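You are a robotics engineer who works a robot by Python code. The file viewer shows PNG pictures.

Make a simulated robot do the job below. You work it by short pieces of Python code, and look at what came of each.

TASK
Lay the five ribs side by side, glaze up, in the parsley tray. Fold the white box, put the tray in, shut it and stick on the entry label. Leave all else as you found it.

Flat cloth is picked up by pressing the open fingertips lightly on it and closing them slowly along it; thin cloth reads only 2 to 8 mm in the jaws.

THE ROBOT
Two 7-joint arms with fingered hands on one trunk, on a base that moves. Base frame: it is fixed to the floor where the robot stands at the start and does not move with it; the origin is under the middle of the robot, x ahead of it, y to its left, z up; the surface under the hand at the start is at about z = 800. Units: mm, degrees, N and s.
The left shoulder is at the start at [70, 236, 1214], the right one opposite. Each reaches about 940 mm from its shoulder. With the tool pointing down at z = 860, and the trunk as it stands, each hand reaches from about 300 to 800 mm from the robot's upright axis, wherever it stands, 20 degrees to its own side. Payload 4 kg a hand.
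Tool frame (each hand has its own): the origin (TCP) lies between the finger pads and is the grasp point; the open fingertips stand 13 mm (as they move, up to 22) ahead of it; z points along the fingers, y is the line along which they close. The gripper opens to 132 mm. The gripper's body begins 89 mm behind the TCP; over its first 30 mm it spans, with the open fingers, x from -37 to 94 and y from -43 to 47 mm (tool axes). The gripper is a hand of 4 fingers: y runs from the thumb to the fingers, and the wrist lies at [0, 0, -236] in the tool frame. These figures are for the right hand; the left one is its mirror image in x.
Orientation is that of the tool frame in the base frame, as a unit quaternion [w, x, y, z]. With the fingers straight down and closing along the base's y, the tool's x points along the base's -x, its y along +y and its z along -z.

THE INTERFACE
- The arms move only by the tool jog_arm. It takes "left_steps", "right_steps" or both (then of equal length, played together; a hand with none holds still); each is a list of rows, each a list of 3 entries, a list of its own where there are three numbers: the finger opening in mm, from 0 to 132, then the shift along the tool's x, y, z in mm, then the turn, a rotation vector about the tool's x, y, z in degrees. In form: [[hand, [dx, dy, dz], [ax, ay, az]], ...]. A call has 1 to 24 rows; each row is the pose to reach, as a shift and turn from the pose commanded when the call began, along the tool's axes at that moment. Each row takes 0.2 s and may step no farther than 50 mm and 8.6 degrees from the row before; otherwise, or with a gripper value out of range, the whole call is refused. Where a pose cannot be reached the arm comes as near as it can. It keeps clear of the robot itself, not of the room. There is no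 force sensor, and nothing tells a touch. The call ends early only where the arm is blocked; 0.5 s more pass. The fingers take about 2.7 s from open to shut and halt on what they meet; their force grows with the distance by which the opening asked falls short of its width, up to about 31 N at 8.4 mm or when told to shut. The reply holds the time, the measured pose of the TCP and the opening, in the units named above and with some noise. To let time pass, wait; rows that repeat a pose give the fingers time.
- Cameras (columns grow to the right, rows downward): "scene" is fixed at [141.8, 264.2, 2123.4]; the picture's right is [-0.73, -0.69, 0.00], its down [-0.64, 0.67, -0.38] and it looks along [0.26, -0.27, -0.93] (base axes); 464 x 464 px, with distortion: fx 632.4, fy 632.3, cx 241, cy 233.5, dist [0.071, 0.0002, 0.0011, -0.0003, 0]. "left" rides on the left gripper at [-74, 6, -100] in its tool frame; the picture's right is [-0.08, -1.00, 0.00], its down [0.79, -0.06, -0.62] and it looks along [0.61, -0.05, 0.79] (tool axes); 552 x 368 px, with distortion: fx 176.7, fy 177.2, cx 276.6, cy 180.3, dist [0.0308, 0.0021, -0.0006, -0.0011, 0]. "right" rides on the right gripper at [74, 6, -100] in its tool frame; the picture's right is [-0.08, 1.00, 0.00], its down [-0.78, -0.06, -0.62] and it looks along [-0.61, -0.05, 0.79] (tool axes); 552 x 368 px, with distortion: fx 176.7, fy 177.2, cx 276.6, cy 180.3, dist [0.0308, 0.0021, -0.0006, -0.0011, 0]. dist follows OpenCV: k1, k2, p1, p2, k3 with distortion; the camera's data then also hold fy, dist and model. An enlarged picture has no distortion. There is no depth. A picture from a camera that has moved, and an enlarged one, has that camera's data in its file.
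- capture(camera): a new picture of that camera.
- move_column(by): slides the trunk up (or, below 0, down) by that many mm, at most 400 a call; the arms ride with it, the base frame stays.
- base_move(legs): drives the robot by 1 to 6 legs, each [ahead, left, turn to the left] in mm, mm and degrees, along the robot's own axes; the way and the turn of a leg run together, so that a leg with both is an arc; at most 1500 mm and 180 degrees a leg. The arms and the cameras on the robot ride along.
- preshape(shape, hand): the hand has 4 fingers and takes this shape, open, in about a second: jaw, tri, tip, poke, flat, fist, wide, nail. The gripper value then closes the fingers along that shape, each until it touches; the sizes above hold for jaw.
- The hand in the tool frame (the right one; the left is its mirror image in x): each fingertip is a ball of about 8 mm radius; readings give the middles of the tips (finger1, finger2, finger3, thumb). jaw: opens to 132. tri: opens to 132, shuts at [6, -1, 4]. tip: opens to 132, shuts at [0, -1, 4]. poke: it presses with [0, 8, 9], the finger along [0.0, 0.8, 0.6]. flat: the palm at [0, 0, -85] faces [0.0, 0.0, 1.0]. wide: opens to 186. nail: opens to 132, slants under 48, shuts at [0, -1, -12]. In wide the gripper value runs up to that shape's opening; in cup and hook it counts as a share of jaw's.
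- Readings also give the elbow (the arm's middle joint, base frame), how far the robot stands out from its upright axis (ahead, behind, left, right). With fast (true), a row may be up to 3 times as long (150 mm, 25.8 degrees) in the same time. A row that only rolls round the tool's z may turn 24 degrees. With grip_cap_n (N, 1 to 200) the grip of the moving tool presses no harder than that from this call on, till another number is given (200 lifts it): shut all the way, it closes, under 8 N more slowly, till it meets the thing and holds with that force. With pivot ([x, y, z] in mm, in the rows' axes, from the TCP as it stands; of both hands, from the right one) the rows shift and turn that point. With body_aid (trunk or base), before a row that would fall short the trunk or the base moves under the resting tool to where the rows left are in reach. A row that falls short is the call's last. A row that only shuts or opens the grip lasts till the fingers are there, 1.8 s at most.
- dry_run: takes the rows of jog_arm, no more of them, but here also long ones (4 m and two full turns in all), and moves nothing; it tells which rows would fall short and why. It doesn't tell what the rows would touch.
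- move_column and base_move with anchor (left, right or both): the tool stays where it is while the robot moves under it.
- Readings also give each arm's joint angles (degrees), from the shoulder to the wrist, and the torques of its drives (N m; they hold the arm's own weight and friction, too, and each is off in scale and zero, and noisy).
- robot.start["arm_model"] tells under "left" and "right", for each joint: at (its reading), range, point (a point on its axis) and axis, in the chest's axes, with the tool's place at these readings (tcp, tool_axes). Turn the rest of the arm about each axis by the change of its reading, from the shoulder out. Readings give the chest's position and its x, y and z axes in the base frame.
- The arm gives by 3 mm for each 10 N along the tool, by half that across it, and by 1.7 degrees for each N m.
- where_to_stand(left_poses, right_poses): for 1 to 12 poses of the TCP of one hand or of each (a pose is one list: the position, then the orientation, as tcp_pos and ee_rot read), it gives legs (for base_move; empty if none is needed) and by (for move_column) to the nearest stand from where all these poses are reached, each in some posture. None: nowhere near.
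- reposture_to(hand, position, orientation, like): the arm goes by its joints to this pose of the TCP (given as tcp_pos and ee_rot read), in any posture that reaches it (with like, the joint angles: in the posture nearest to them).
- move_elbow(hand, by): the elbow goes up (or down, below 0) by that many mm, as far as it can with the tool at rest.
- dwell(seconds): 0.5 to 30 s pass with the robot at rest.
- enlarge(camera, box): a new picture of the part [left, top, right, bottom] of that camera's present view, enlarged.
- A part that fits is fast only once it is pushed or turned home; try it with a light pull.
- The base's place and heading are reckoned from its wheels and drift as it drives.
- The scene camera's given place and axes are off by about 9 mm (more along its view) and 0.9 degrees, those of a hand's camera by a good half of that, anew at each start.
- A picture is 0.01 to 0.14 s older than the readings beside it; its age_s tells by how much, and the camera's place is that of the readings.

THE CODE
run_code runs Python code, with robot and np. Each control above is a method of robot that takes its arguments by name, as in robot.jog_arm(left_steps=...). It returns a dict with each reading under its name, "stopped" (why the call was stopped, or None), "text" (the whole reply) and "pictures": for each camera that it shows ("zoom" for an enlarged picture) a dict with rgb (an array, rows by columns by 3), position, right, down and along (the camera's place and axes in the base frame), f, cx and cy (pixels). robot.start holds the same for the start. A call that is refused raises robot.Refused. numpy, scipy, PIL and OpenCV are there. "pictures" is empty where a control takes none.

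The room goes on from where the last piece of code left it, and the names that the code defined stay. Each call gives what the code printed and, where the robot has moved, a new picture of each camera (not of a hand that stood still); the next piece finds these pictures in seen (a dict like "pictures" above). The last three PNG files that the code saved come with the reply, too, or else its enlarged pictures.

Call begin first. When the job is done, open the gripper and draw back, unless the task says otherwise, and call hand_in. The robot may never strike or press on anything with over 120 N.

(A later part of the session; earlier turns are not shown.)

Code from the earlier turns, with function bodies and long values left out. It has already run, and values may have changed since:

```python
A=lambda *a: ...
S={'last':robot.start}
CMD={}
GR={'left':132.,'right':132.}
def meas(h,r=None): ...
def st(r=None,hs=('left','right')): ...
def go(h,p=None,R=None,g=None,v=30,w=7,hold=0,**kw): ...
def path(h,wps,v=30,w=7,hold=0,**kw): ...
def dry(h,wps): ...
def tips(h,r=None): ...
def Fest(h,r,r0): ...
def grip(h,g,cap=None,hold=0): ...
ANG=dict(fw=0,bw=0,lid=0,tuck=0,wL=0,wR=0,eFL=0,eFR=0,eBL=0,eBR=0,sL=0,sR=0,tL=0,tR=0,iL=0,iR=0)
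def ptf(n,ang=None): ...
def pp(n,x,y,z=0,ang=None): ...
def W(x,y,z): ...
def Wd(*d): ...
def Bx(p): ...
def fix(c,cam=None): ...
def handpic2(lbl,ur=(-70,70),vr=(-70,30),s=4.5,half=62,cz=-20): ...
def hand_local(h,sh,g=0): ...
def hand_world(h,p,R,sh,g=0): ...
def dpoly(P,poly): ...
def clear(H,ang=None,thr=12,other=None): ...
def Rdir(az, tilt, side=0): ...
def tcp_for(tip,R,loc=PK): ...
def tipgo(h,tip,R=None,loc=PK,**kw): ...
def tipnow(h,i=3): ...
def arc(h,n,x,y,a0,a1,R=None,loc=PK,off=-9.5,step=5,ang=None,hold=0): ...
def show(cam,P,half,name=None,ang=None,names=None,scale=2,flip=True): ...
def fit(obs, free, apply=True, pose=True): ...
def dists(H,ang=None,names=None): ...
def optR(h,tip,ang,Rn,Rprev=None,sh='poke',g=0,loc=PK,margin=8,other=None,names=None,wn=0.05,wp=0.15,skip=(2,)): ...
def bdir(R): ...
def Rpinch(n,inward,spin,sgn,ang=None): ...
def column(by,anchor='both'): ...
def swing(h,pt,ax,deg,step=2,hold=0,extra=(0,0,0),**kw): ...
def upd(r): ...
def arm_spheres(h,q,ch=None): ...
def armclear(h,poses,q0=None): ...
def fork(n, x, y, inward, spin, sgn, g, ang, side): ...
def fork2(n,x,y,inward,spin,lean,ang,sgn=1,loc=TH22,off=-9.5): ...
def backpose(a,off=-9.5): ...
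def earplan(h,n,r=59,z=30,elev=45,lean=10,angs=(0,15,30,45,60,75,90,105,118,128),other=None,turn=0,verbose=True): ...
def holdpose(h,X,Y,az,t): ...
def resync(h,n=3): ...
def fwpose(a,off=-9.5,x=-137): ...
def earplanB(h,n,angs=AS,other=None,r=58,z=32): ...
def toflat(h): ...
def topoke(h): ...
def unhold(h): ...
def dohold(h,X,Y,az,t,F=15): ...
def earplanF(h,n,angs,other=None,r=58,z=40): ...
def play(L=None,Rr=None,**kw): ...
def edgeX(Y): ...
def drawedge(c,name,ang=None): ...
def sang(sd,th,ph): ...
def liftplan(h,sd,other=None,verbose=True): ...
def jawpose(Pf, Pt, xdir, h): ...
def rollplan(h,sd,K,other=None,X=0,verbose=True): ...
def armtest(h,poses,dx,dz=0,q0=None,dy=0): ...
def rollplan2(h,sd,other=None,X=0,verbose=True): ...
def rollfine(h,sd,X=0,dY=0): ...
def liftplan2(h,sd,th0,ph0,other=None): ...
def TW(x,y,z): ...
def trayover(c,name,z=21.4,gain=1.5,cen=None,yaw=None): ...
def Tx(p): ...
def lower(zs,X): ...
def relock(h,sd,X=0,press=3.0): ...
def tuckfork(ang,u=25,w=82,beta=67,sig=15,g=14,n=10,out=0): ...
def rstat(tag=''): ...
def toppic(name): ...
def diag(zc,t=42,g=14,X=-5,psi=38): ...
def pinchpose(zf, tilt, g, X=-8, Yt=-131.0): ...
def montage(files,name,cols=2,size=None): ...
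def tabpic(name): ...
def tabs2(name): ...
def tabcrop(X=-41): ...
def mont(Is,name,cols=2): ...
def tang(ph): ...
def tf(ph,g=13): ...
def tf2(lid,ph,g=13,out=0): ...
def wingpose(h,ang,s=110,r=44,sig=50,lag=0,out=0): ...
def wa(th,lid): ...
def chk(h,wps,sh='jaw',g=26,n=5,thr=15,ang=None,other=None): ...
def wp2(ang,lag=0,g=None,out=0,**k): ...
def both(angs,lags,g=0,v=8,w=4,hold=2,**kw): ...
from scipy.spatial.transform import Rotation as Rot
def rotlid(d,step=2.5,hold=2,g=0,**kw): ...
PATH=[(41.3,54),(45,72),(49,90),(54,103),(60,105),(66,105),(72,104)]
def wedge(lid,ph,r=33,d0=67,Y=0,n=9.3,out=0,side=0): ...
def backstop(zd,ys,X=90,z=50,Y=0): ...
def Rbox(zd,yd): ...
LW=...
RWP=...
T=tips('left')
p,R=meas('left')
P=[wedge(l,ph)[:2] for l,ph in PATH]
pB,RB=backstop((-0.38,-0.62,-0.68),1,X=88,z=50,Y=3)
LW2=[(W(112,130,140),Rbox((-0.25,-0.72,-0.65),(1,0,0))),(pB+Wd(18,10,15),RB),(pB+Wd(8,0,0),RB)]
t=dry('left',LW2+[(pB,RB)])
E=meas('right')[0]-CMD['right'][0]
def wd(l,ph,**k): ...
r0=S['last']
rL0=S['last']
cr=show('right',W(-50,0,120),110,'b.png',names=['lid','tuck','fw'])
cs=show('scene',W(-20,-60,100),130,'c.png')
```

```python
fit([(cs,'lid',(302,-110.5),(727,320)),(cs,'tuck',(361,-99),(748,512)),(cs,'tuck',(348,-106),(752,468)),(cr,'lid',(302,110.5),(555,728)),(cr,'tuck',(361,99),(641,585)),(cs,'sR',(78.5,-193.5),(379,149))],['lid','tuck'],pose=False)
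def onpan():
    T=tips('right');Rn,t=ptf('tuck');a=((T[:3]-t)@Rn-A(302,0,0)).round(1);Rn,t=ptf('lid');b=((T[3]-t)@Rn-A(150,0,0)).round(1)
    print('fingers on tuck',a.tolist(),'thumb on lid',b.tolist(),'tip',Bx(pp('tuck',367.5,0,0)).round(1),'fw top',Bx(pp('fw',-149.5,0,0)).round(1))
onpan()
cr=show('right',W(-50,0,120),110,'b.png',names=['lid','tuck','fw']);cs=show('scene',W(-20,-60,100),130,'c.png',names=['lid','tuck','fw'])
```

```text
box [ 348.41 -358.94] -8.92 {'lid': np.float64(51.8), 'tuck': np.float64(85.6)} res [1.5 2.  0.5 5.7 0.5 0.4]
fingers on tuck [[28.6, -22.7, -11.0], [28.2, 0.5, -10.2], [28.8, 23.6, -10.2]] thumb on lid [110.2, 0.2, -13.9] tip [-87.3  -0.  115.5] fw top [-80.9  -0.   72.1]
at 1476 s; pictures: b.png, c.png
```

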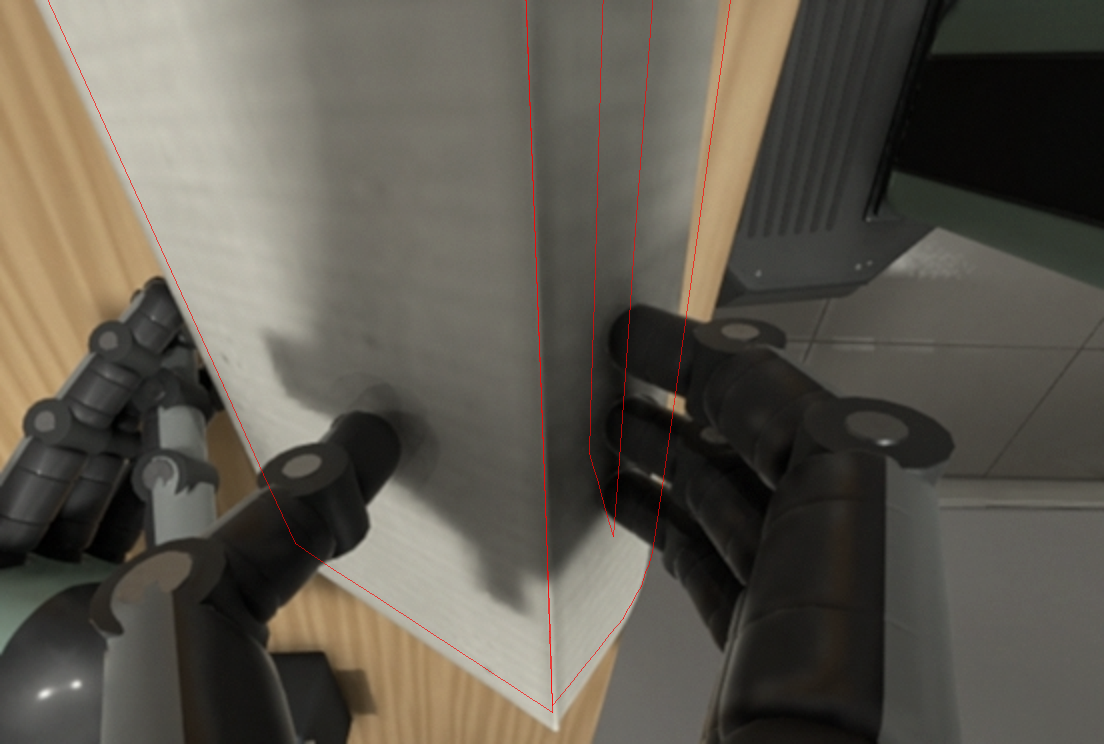

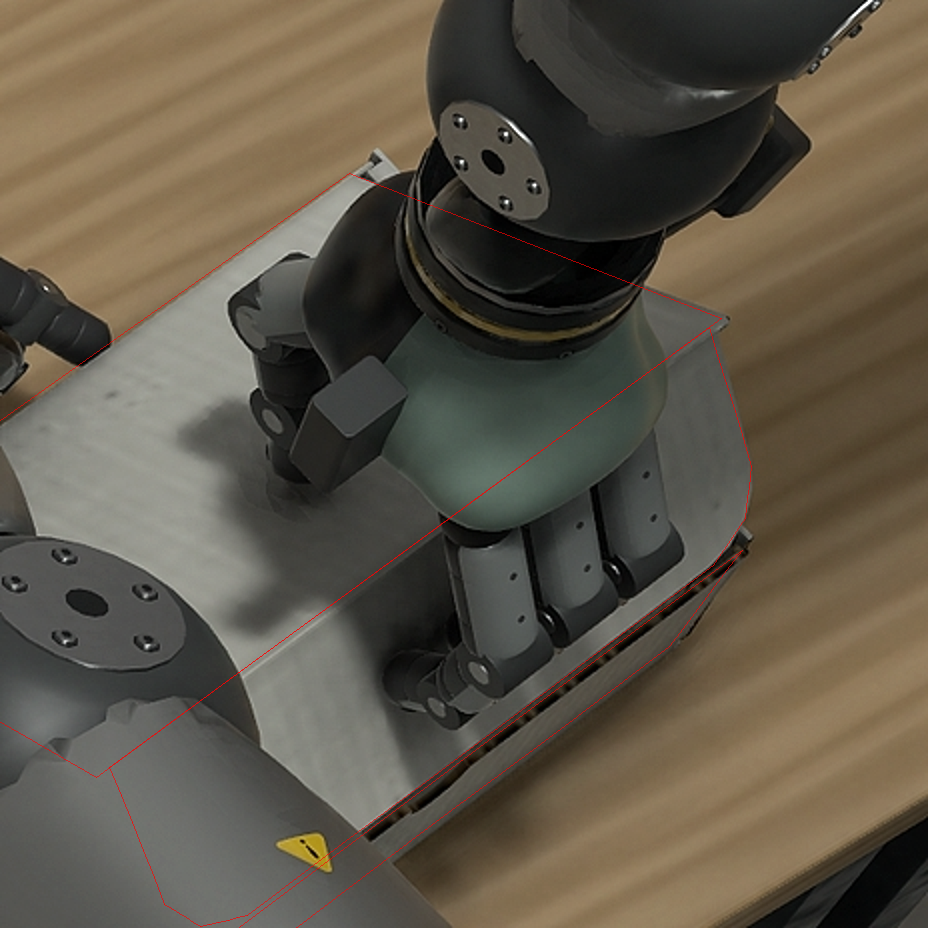

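```python
p,R,g,s=wedge(51.8,85.6,r=28.3,n=10.2);Pf=tips('right')[1];loc=CMD['right'][1].T@(Pf-CMD['right'][0]);print('finger in cmd frame',loc.round(1),np.degrees(Rot.from_matrix(R.T@CMD['right'][1]).as_rotvec()).round(1))
Rcur=CMD['right'][1];abs0=51.8+85.6/2
def wd2(l,ph,r=28,n=10.2,k=1.0):
    R=Rot.from_rotvec(-Wd(0,1,0)*np.radians(k*(l+ph/2-abs0))).as_matrix()@Rcur
    return (pp('tuck',302+r,0.5,-n,{'lid':l,'tuck':ph})-R@loc,R,50)
for l,ph in [(53,95),(55,103),(58,106),(61,106),(66,105),(71,104)]:
    p,R,g=wd2(l,ph,r=27.5);print(l,ph,Bx(pp('tuck',367.5,0,0,{'lid':l,'tuck':ph})).round(1),clear(hand_world('right',p,R,'jaw',50),{'lid':l,'tuck':ph},thr=12))
path('right',[wd2(l,ph,r=27.5) for l,ph in [(52.5,91),(53.5,97),(55,103),(58,106),(60,106)]],v=4,w=3,hold=2)
ANG.update({'lid':60,'tuck':105})
print(S['last']['right_opening'],Fest('right',S['last'],r0).round(1),Fest('left',S['last'],rL0).round(1),Bx(tips('left'))[[0,2]].round(1).tolist());onpan()
cr=show('right',W(-70,0,90),110,'b.png',names=['lid','tuck','fw']);cs=show('scene',W(-40,-60,90),110,'c.png',names=['lid','tuck','fw'])
```

```text
finger in cmd frame [-0.7 36.2  3.6] [ 2.2  0.  -0. ]
53 95 [-79.5  -0.  105.8] lid/ttip:8 tuck/ftip:-2
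55 103 [-72.2  -0.   96.4] lid/ttip:11 tuck/ftip:-2
58 106 [-70.    0.   87.6] tuck/ftip:-2
61 106 [-70.6   0.   79.9] tuck/ftip:-2
66 105 [-71.8  -0.   67.1] lid/ttip:12 tuck/ftip:-2
71 104 [-71.9  -0.   54.2] lid/ttip:11 tuck/ftip:-2
49.8 [-3.  -0.6  9.6] [ 3.  -1.1  0.2] [[86.3, -13.3, 68.0], [85.0, 20.0, 37.4]]
fingers on tuck [[25.3, -23.2, -9.1], [24.9, 0.3, -8.8], [24.7, 23.6, -9.1]] thumb on lid [109.0, 0.3, -23.1] tip [-71.5  -0.   82.7] fw top [-80.9  -0.   72.1]
at 1479 s; pictures: scene, right, b.png, c.png
```

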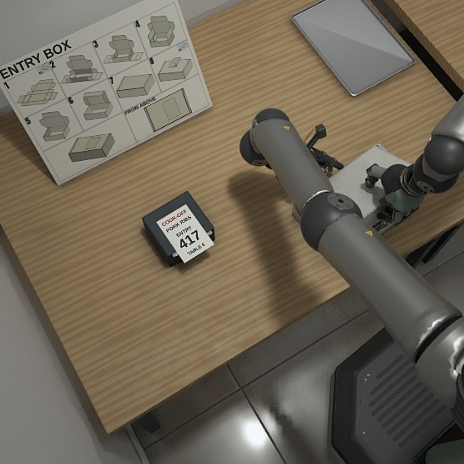

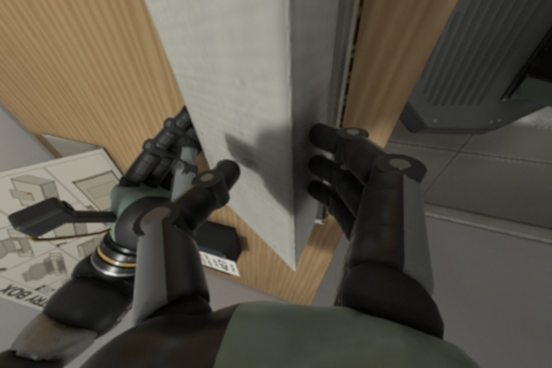

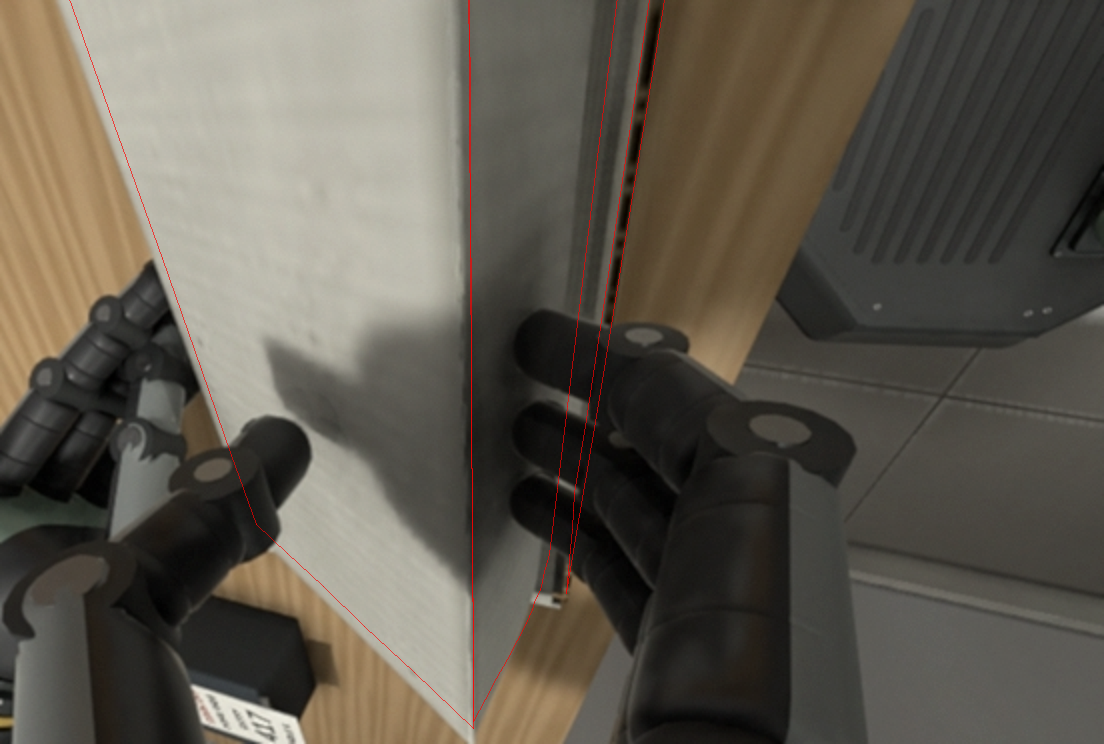

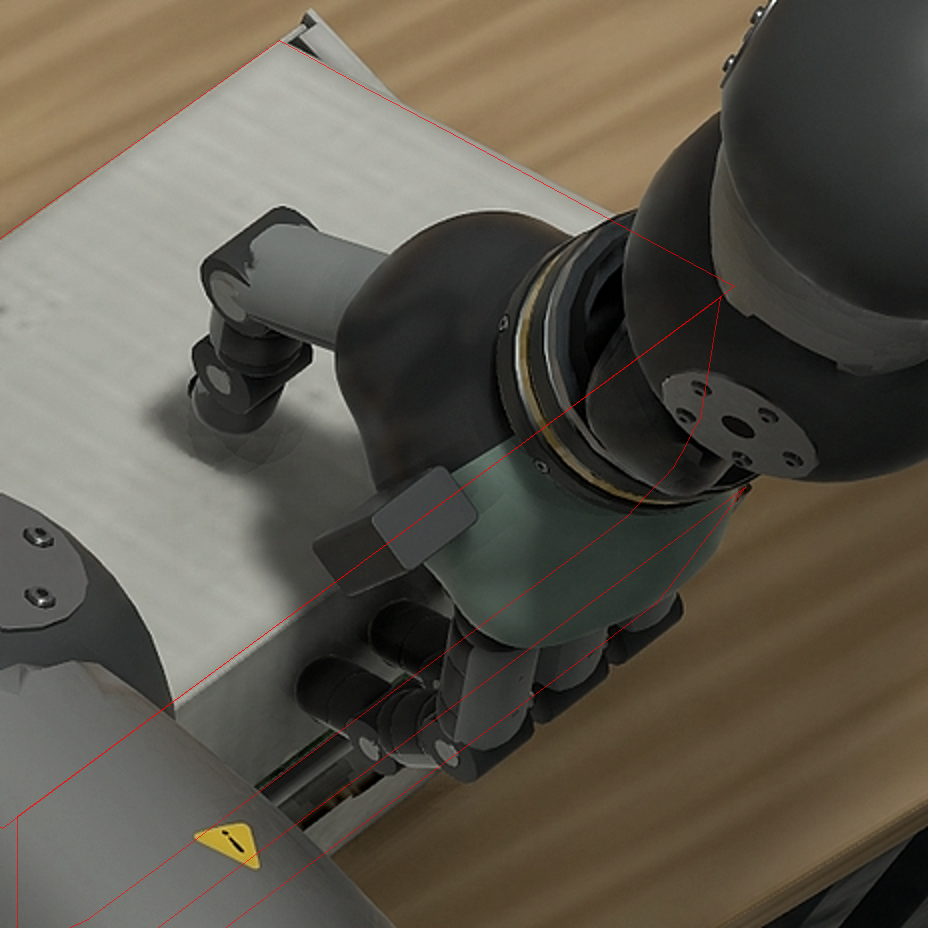

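```python
seq=[(62,105),(65,103),(68,101),(71,99.5),(74,98)]
for l,ph in seq[2:]:
    p,R,g=wd2(l,ph,r=27.5);print(l,ph,Bx(pp('tuck',367.5,0,0,{'lid':l,'tuck':ph+1.5})).round(1),clear(hand_world('right',p,R,'jaw',50),{'lid':l,'tuck':ph},thr=12))
path('right',[wd2(l,ph,r=27.5) for l,ph in seq[:3]],v=3,w=3,hold=2)
ANG.update({'lid':68,'tuck':102.5})
print(S['last']['right_opening'],Fest('right',S['last'],r0).round(1),Fest('left',S['last'],rL0).round(1));onpan()
cr=show('right',W(-70,0,80),110,'b.png',names=['lid','tuck','fw']);cs=show('scene',W(-40,-60,90),110,'c.png',names=['lid','tuck','fw'])
```

```text
68 101 [-74.3  -0.   62.3] lid/ttip:10 tuck/ftip:-2
71 99.5 [-75.3  -0.   54.5] lid/ttip:10 tuck/ftip:-2
74 98 [-75.8   0.   46.7] fw/ftip:5 lid/ttip:9 tuck/ftip:-2
50.1 [1.9 0.4 8.2] [ 0.6 -0.1 -0.2]
fingers on tuck [[26.5, -24.1, -8.8], [26.1, -0.6, -8.5], [25.8, 22.7, -8.7]] thumb on lid [106.5, 0.1, -20.6] tip [-74.3  -0.   62.3] fw top [-80.9  -0.   72.1]
at 1481 s; pictures: scene, right, b.png, c.png
```

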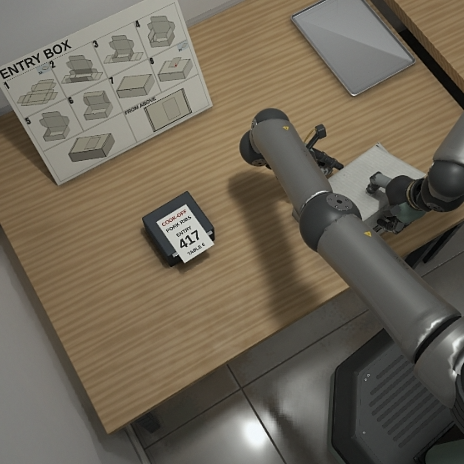

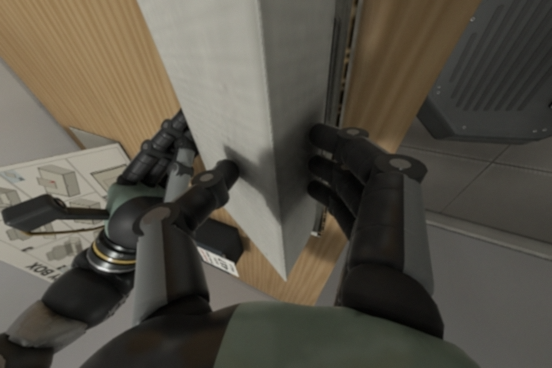

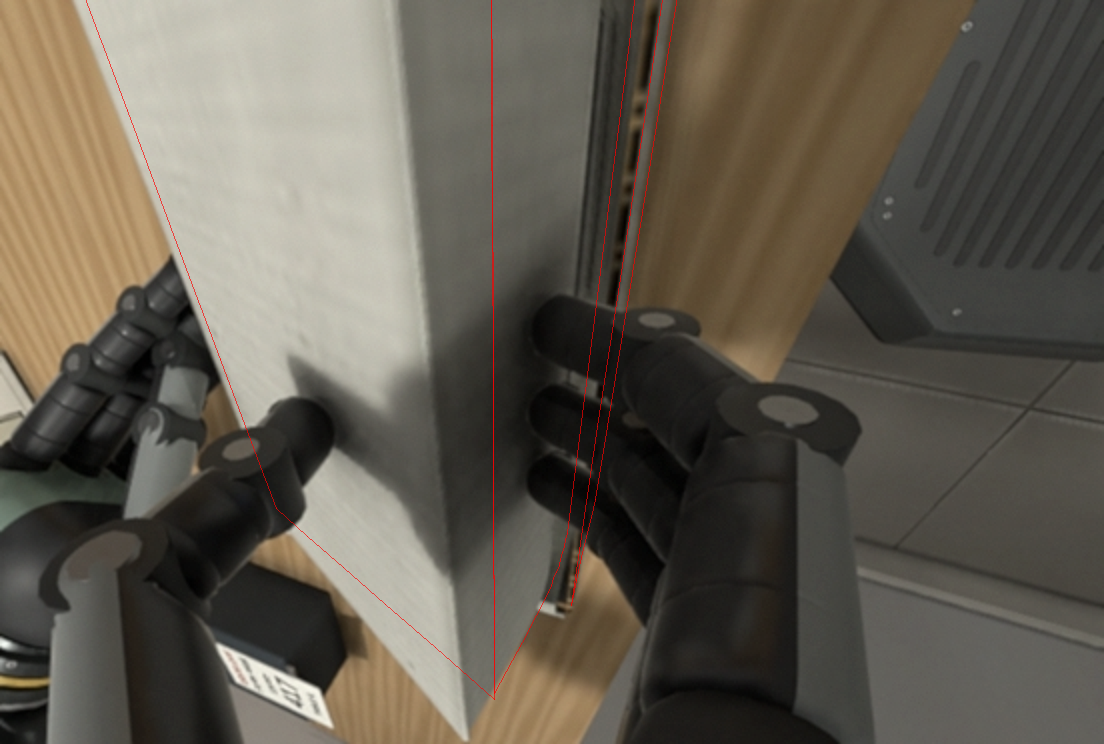

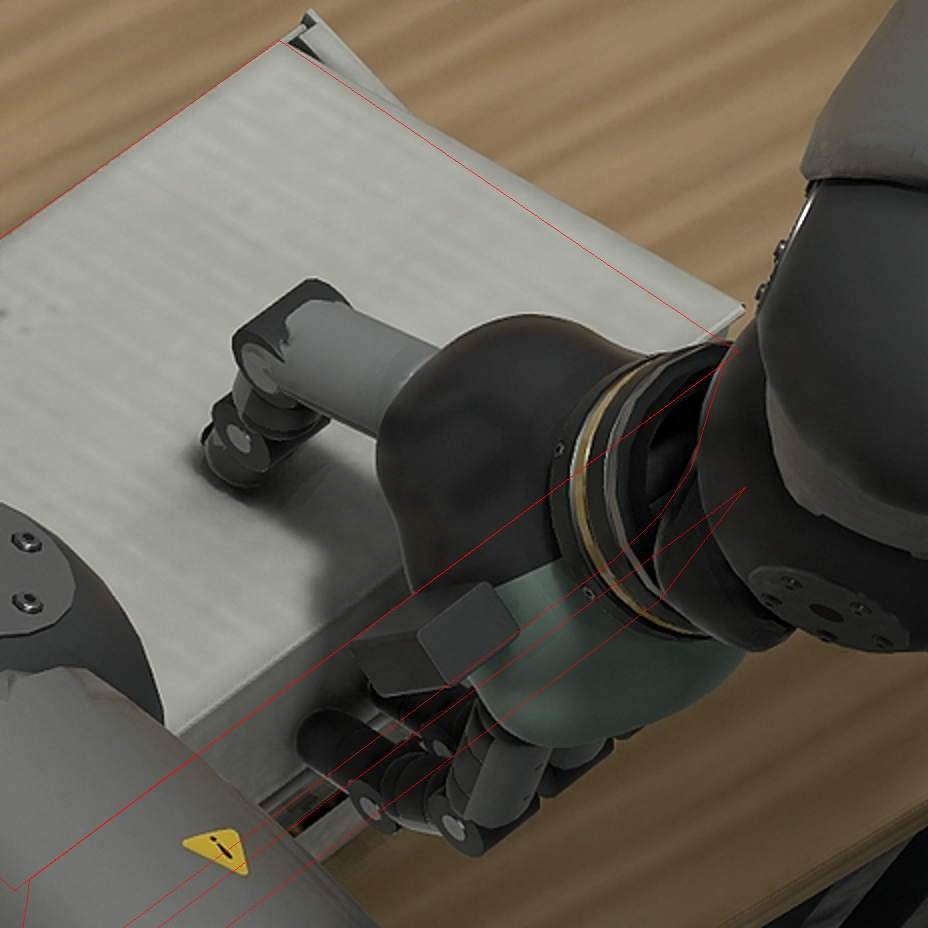

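```python
fit([(cs,'lid',(302,-110.5),(742,308)),(cr,'lid',(302,110.5),(466,736)),(cr,'tuck',(367.5,-50),(594,100))],['lid'],pose=False)
for ph in (100,103,106):
    ANG['tuck']=ph;onpan()
ANG['tuck']=103
cr=show('right',W(-72,-30,80),45,'b.png',names=['lid','tuck','fw']);cs=show('scene',W(-75,20,80),45,'c.png',names=['lid','tuck','fw'])
```

```text
box [ 348.41 -358.94] -8.92 {'lid': np.float64(62.2)} res [ 1.3  2.  15.8]
fingers on tuck [[42.8, -24.1, -6.8], [42.3, -0.6, -6.5], [42.1, 22.7, -6.8]] thumb on lid [108.0, 0.1, -9.7] tip [-77.4  -0.   78.4] fw top [-80.9  -0.   72.1]
fingers on tuck [[42.4, -24.1, -9.0], [41.9, -0.6, -8.7], [41.7, 22.7, -9.0]] thumb on lid [108.0, 0.1, -9.7] tip [-74.   -0.   77.5] fw top [-80.9  -0.   72.1]
fingers on tuck [[41.8, -24.1, -11.2], [41.4, -0.6, -10.9], [41.1, 22.7, -11.2]] thumb on lid [108.0, 0.1, -9.7] tip [-70.7  -0.   76.8] fw top [-80.9  -0.   72.1]
at 1481 s; pictures: b.png, c.png
```

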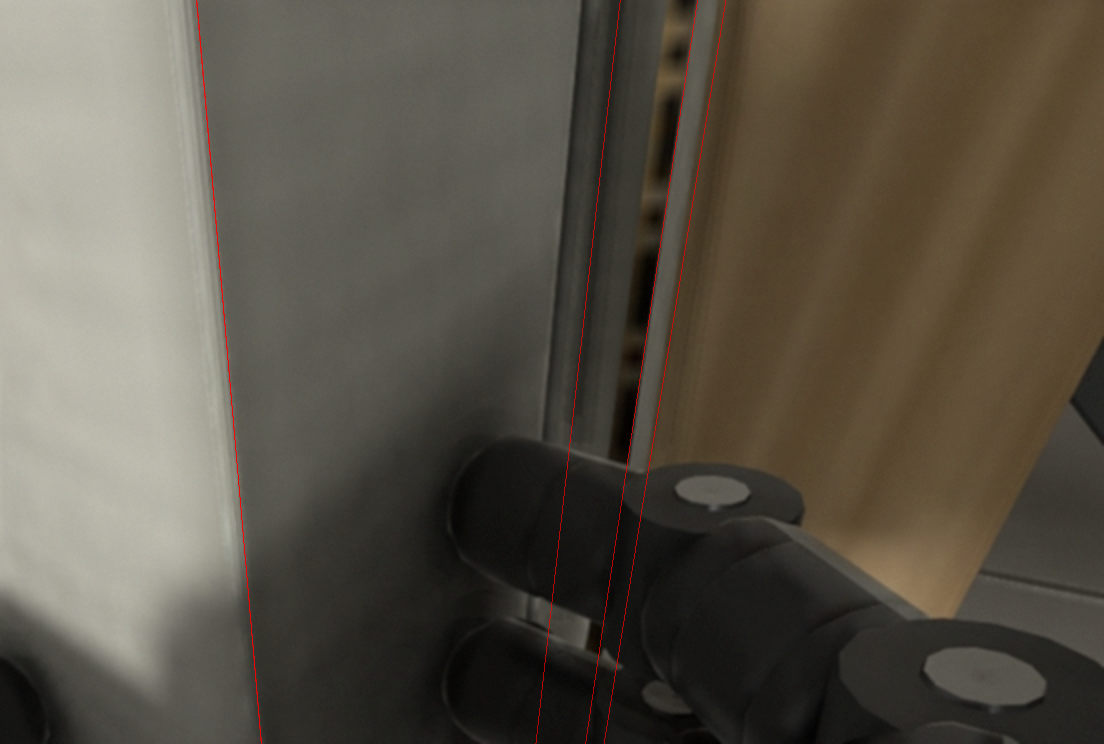

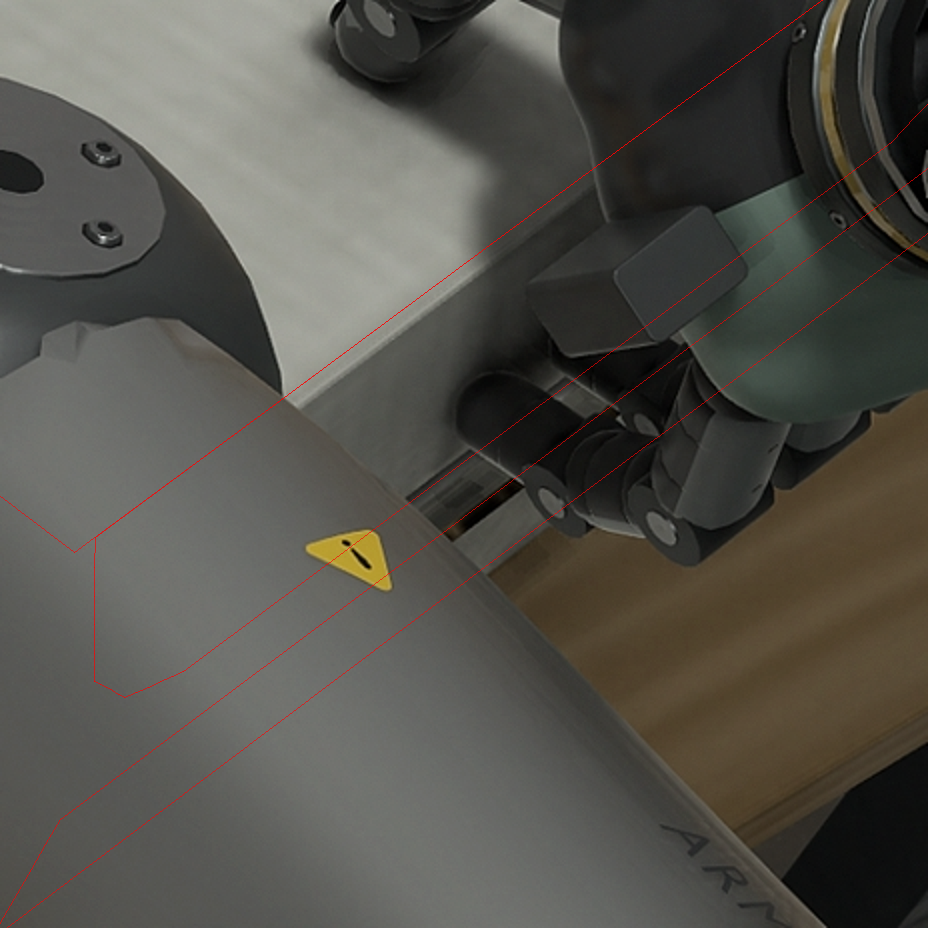

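```python
def rot1(h,d,c=None,step=1.2,hold=2,g=None,shift=None):
    c=pp('lid',150,0,0) if c is None else c;ax=-Wd(0,1,0);n=int(np.ceil(abs(d)/step));p,R=CMD[h];g=GR[h] if g is None else g;T=[]
    shift=A(0,0,0) if shift is None else shift
    for k in range(1,n+1):
        Q=Rot.from_rotvec(ax*np.radians(d*k/n)).as_matrix();T.append((c+Q@(p-c)+shift*k/n,Q@R,g))
    T+=[T[-1]]*hold
    return play(T,None) if h=='left' else play(None,T)
rot1('right',6.2,shift=Wd(-1,0,0));ANG['lid']+=6.2
print(S['last']['right_opening'],Fest('right',S['last'],r0).round(1),Bx(tips('right'))[[1,3]].round(1).tolist());onpan()
cr=show('right',W(-72,-30,75),55,'b.png',names=['lid','tuck','fw']);cs=show('scene',W(-40,-60,90),110,'c.png',names=['lid','tuck','fw'])
```

```text
50.3 [5.1 1.5 6.7] [[-79.9, 1.4, 87.7], [-21.2, 2.1, 121.7]]
fingers on tuck [[40.6, -22.1, -9.9], [40.0, 1.4, -9.7], [39.7, 24.7, -10.1]] thumb on lid [109.4, 2.1, -11.3] tip [-73.7  -0.   61.2] fw top [-80.9  -0.   72.1]
at 1483 s; pictures: scene, right, left, b.png, c.png
```

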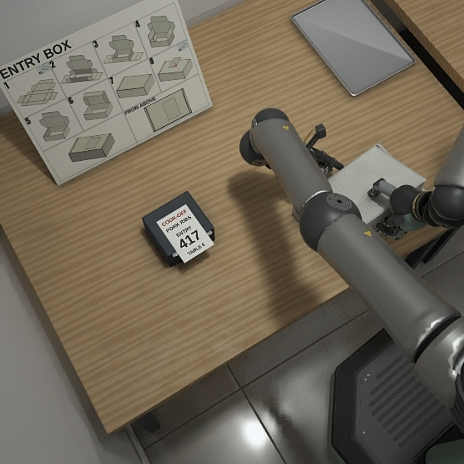

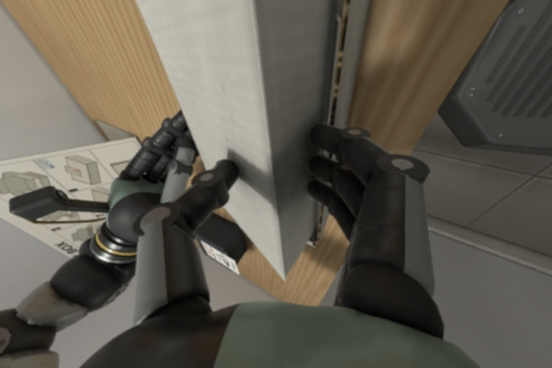

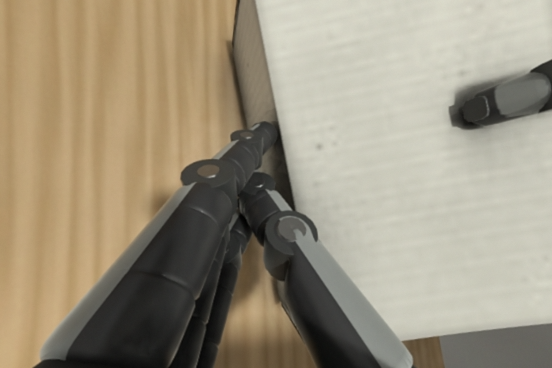

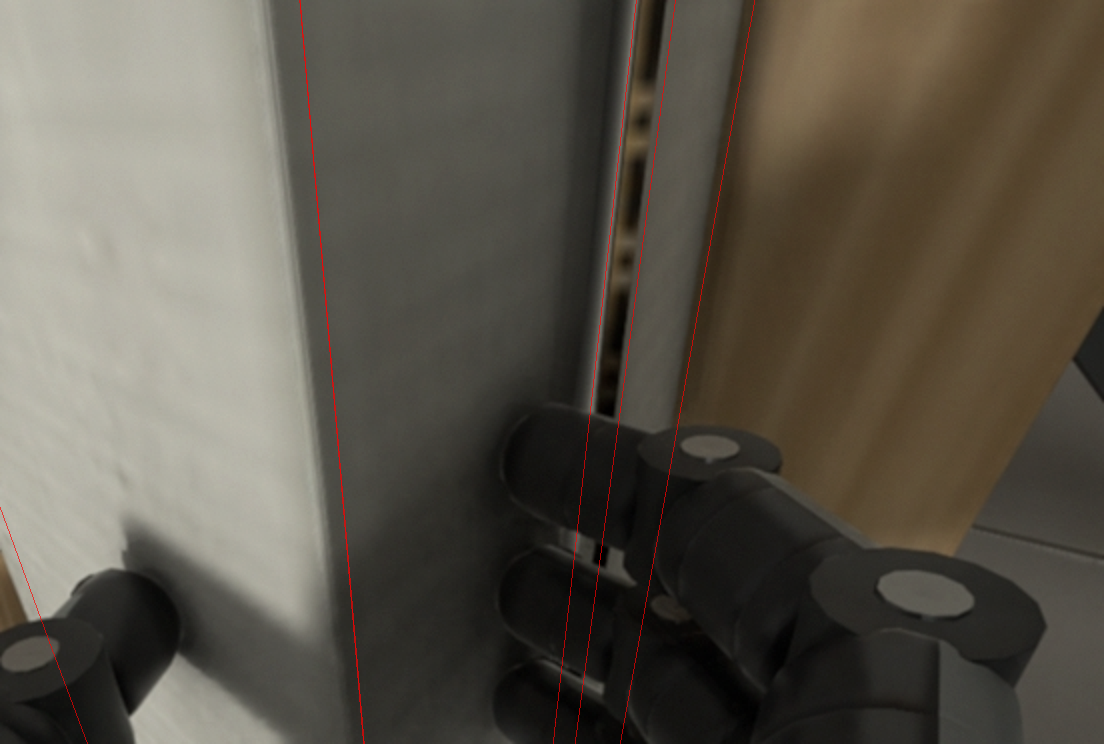

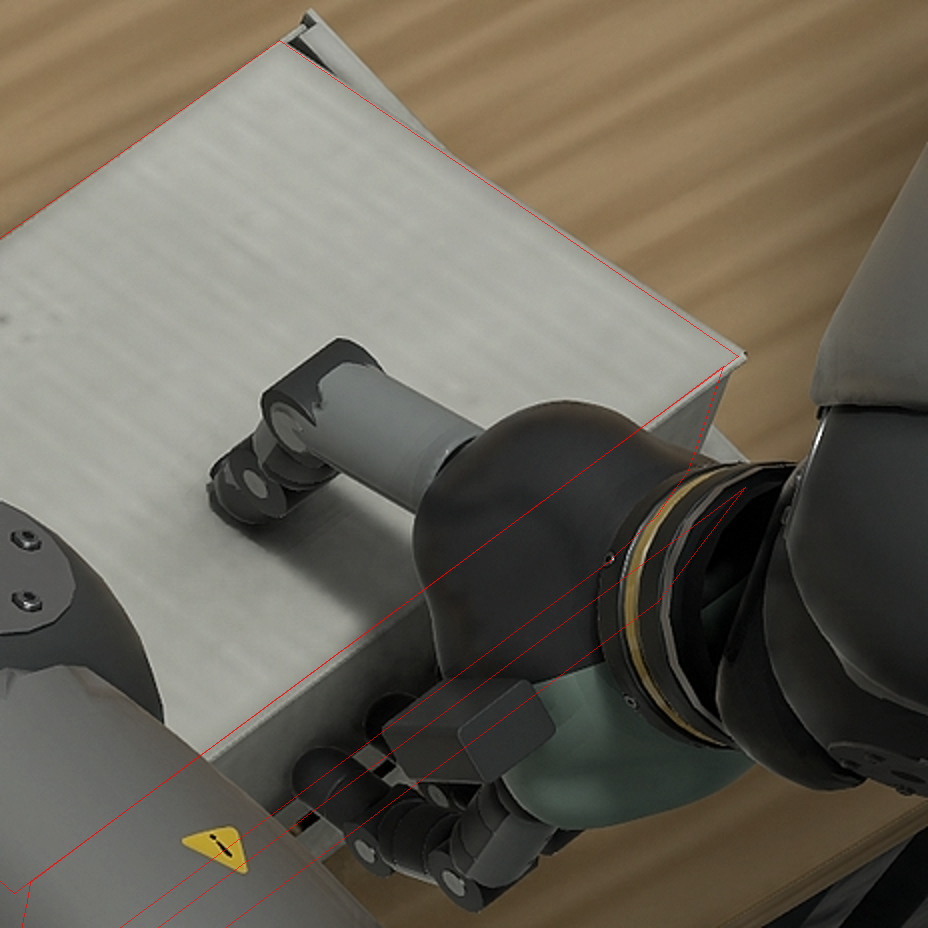

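```python
def thumbstep(dl,dp,n=None,hold=1,shift=None):
    # thumb tip follows the lid by dl degrees, the hand pitches by dp about the thumb tip
    c=pp('lid',150,0,0);ax=-Wd(0,1,0);p,R=CMD['right'];tl=A(0,-GR['right']/2-9,4);Pt=p+R@tl;T=[]
    n=n or int(np.ceil(max(abs(dl)/1.2,abs(dp)/2.5)));shift=A(0,0,0) if shift is None else shift
    for k in range(1,n+1):
        Q=Rot.from_rotvec(ax*np.radians(dl*k/n)).as_matrix();R2=Rot.from_rotvec(ax*np.radians(dp*k/n)).as_matrix()@R
        T.append((c+Q@(Pt-c)+shift*k/n-R2@tl,R2,GR['right']))
    T+=[T[-1]]*hold;r=play(None,T);ANG['lid']+=dl;return r
thumbstep(3,-12);ANG['tuck']=99
print(Fest('right',S['last'],r0).round(1),Bx(tips('right'))[[1,3]].round(1).tolist());onpan()
thumbstep(8,-16,hold=2);ANG['tuck']=96
print(Fest('right',S['last'],r0).round(1),Bx(tips('right'))[[1,3]].round(1).tolist());onpan()
cr=show('right',W(-60,-20,75),90,'b.png',names=['lid','tuck','fw']);cs=show('scene',W(-20,-50,70),130,'c.png',names=['lid','fw'])
```

```text
[ 7.5 -0.3  4.4] [[-86.5, -1.7, 93.2], [-22.9, -1.7, 116.4]]
fingers on tuck [[29.5, -25.2, -14.8], [27.9, -1.7, -14.8], [27.5, 21.6, -15.2]] thumb on lid [108.7, -1.7, -11.4] tip [-77.4   0.   53.8] fw top [-80.9  -0.   72.1]
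[ 4.6 -1.7  5.8] [[-92.6, -1.1, 99.0], [-26.1, -1.5, 103.2]]
fingers on tuck [[1.7, -24.6, -20.6], [0.2, -1.1, -20.0], [-0.3, 22.2, -20.2]] thumb on lid [107.0, -1.5, -12.9] tip [-76.7  -0.   32.6] fw top [-80.9  -0.   72.1]
at 1487 s; pictures: scene, right, b.png, c.png
```

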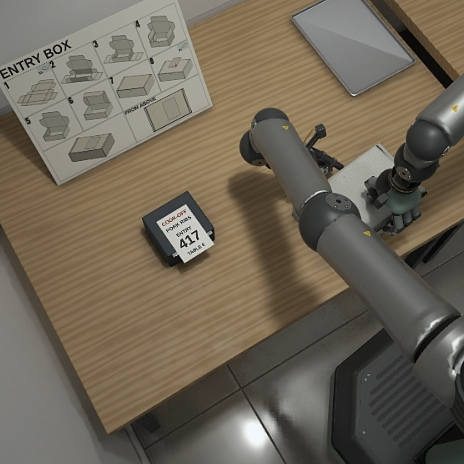

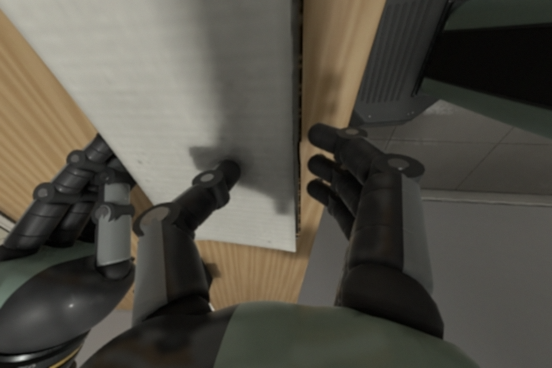

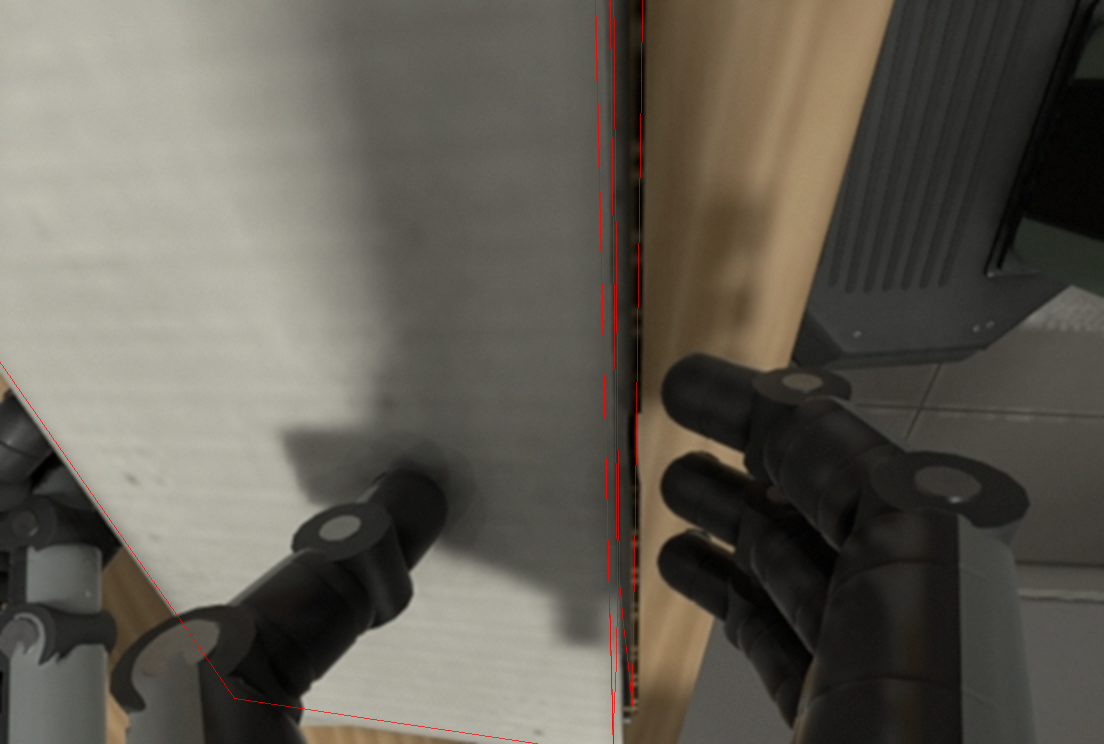

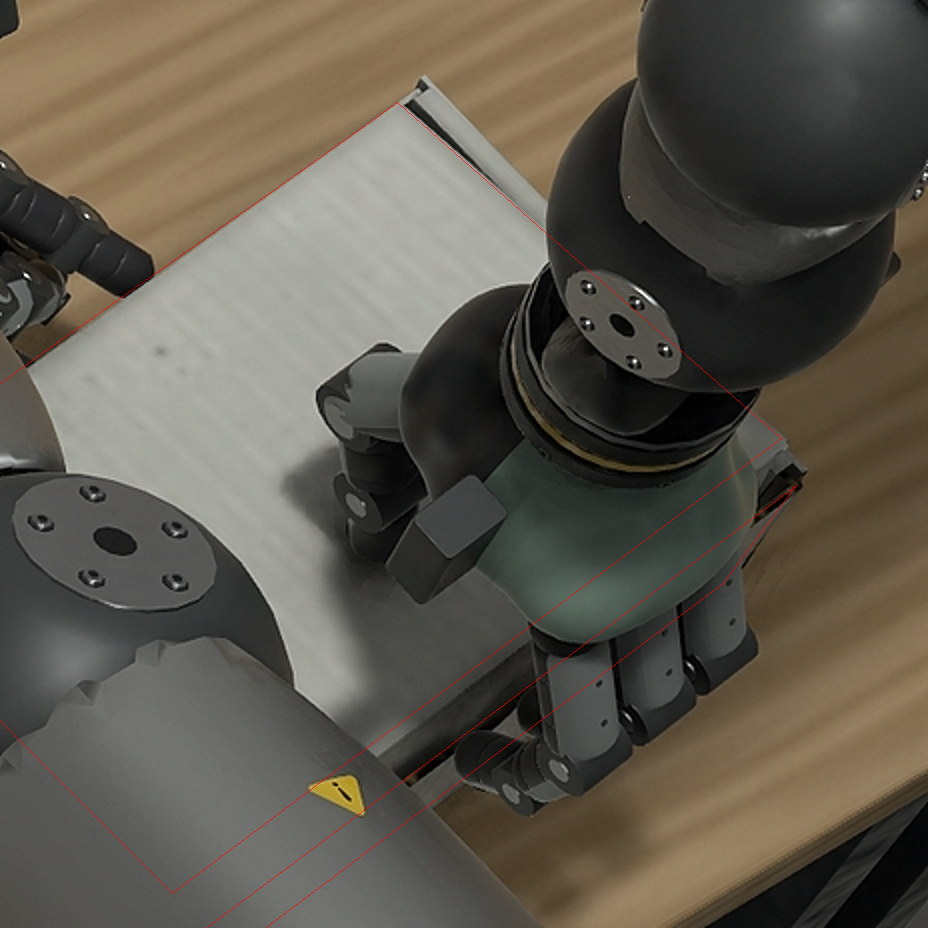

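```python
r0=S['last']
for i,(dl,dp) in enumerate([(4,-3),(3,-2),(2,0),(1.2,0),(1.2,0),(1.2,0),(1,0),(1,0),(1,0)]):
    thumbstep(dl,dp,hold=1);F=Fest('right',S['last'],r0);T=Bx(tips('right'))
    print(round(ANG['lid'],1),F.round(1),T[[1,3]].round(1).tolist(),(meas('right')[0]-CMD['right'][0]).round(1))
    if F[2]>10 or T[3,2]<76: break
ANG.update({'lid':89.5,'tuck':88})
cr=show('right',W(-60,-20,75),110,'b.png',names=['lid','fw']);cs=show('scene',W(-20,-50,70),130,'c.png',names=['lid','fw'])
```

```text
83.4 [ 0.5  0.1 -1. ] [[-95.8, -1.8, 94.0], [-28.7, -1.6, 94.0]] [ 0.5 -1.8  1.8]
86.4 [-1.2  0.1 -1.3] [[-97.6, -0.9, 89.5], [-30.7, -2.0, 86.6]] [-0.4 -0.9  0.7]
88.4 [-0.3 -0.1 -2.9] [[-97.1, 0.0, 85.5], [-30.3, -1.0, 82.6]] [ 0.6 -0.   0.4]
89.6 [-0.8 -0.2  0.8] [[-96.9, -0.6, 84.4], [-28.7, -1.7, 82.1]] [ 0.9 -0.8  1.7]
90.8 [-0.7 -0.1  5.2] [[-96.7, -0.6, 84.1], [-29.9, -0.7, 82.5]] [ 1.2 -0.8  3.9]
92.0 [-0.5 -1.8 10.1] [[-96.3, -0.0, 82.7], [-29.5, -0.2, 81.6]] [ 1.7 -0.3  5. ]
at 1494 s; pictures: scene, right, b.png, c.png
```

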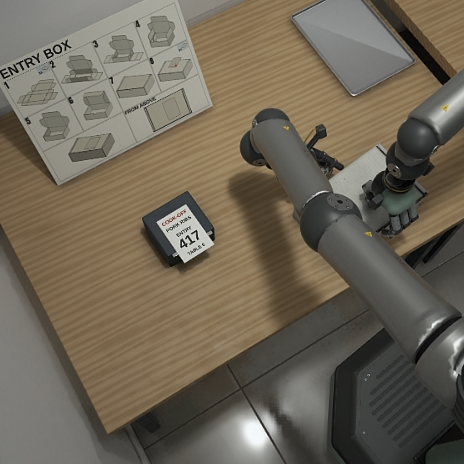

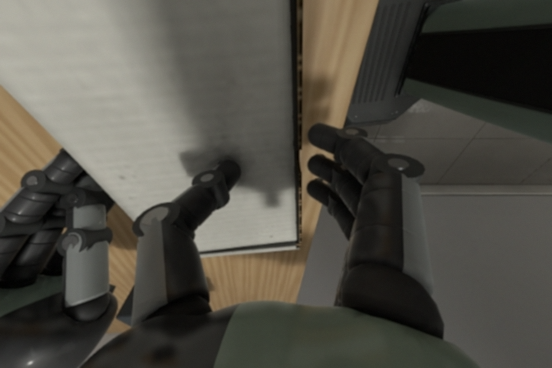

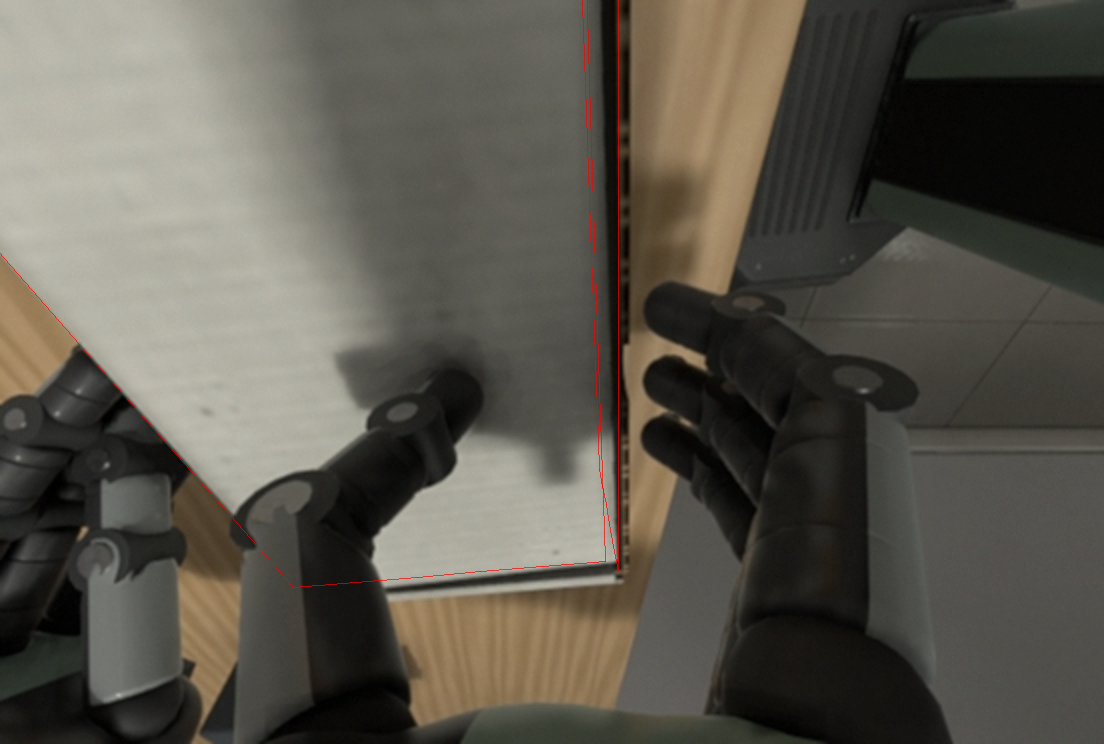

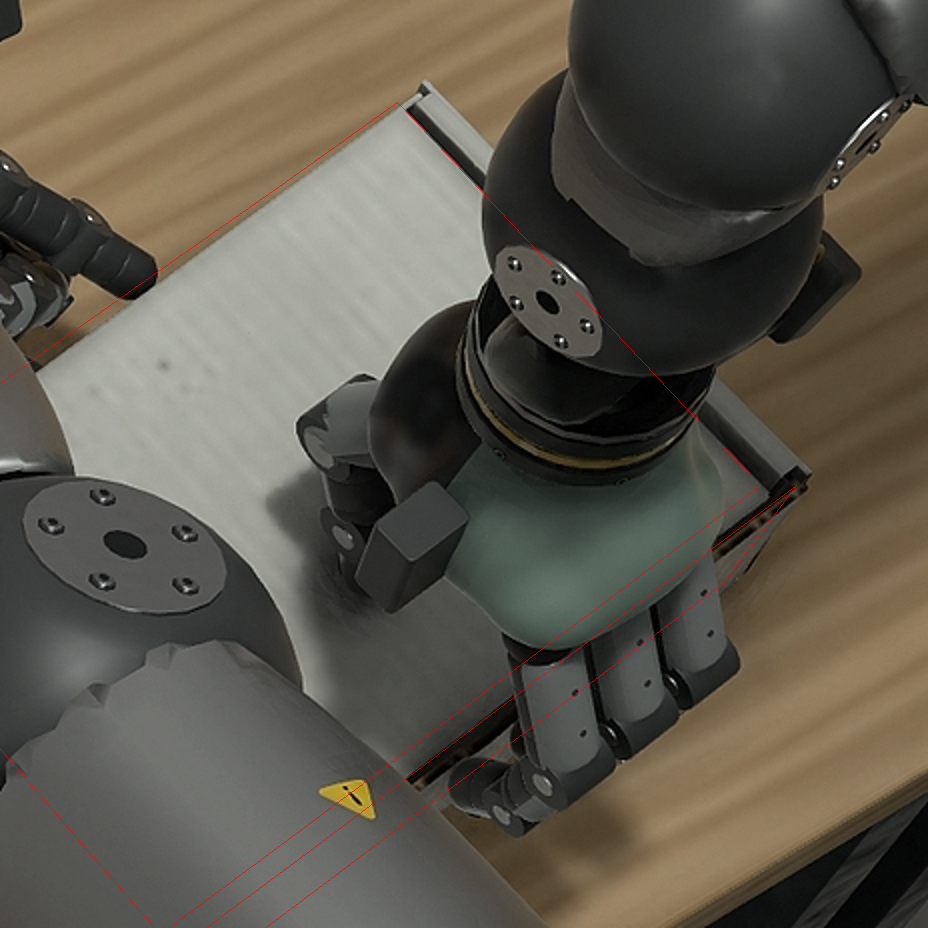

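```python
robot.dwell(seconds=1)
go('right',CMD['right'][0]+A(0,0,14),v=1.5,hold=2)
go('right',CMD['right'][0]+A(0,0,30),v=8,hold=2)
cr=show('right',W(-60,-20,75),110,'a.png',names=['lid','fw'])
go('left',CMD['left'][0]+Wd(14,5,8),v=6)
path('left',[LW2[0],(W(60,230,170),Rbox((0.1,-0.85,-0.5),(1,0,0)))],v=20,w=6,hold=1)
go('right',CMD['right'][0]+Wd(-20,-200,60),v=25,hold=1);st()
cs=show('scene',W(0,0,50),170,'c.png',names=[]);cl=show('left',W(0,100,60),110,'b.png',names=[])
```

```text
l: p=[ 444.3 -143.6  972.6] err=[ 0.95 -2.57  2.  ] aerr=0.2 z=[-0.04 -0.86 -0.51] y=[ 1.   -0.07  0.05] open=126.0 q=[ 55.  61. -68.  87. -49.  37. 120.] elb=[ 178.  220. 1219.]
r: p=[ 233.4 -543.3  988.1] err=[0.16 0.19 1.97] aerr=0.3 z=[-0.06  0.01 -1.  ] y=[-0.99  0.15  0.06] open=50.4 q=[ 115.   45. -126.  128.  -66.    6.  -12.] elb=[ 117. -770. 1418.]
t 1507.2 base [-132.9, -263.9, -8.1] chest z 1323.3 stopped None
at 1507 s; pictures: scene, right, left, a.png, c.png, b.png
```

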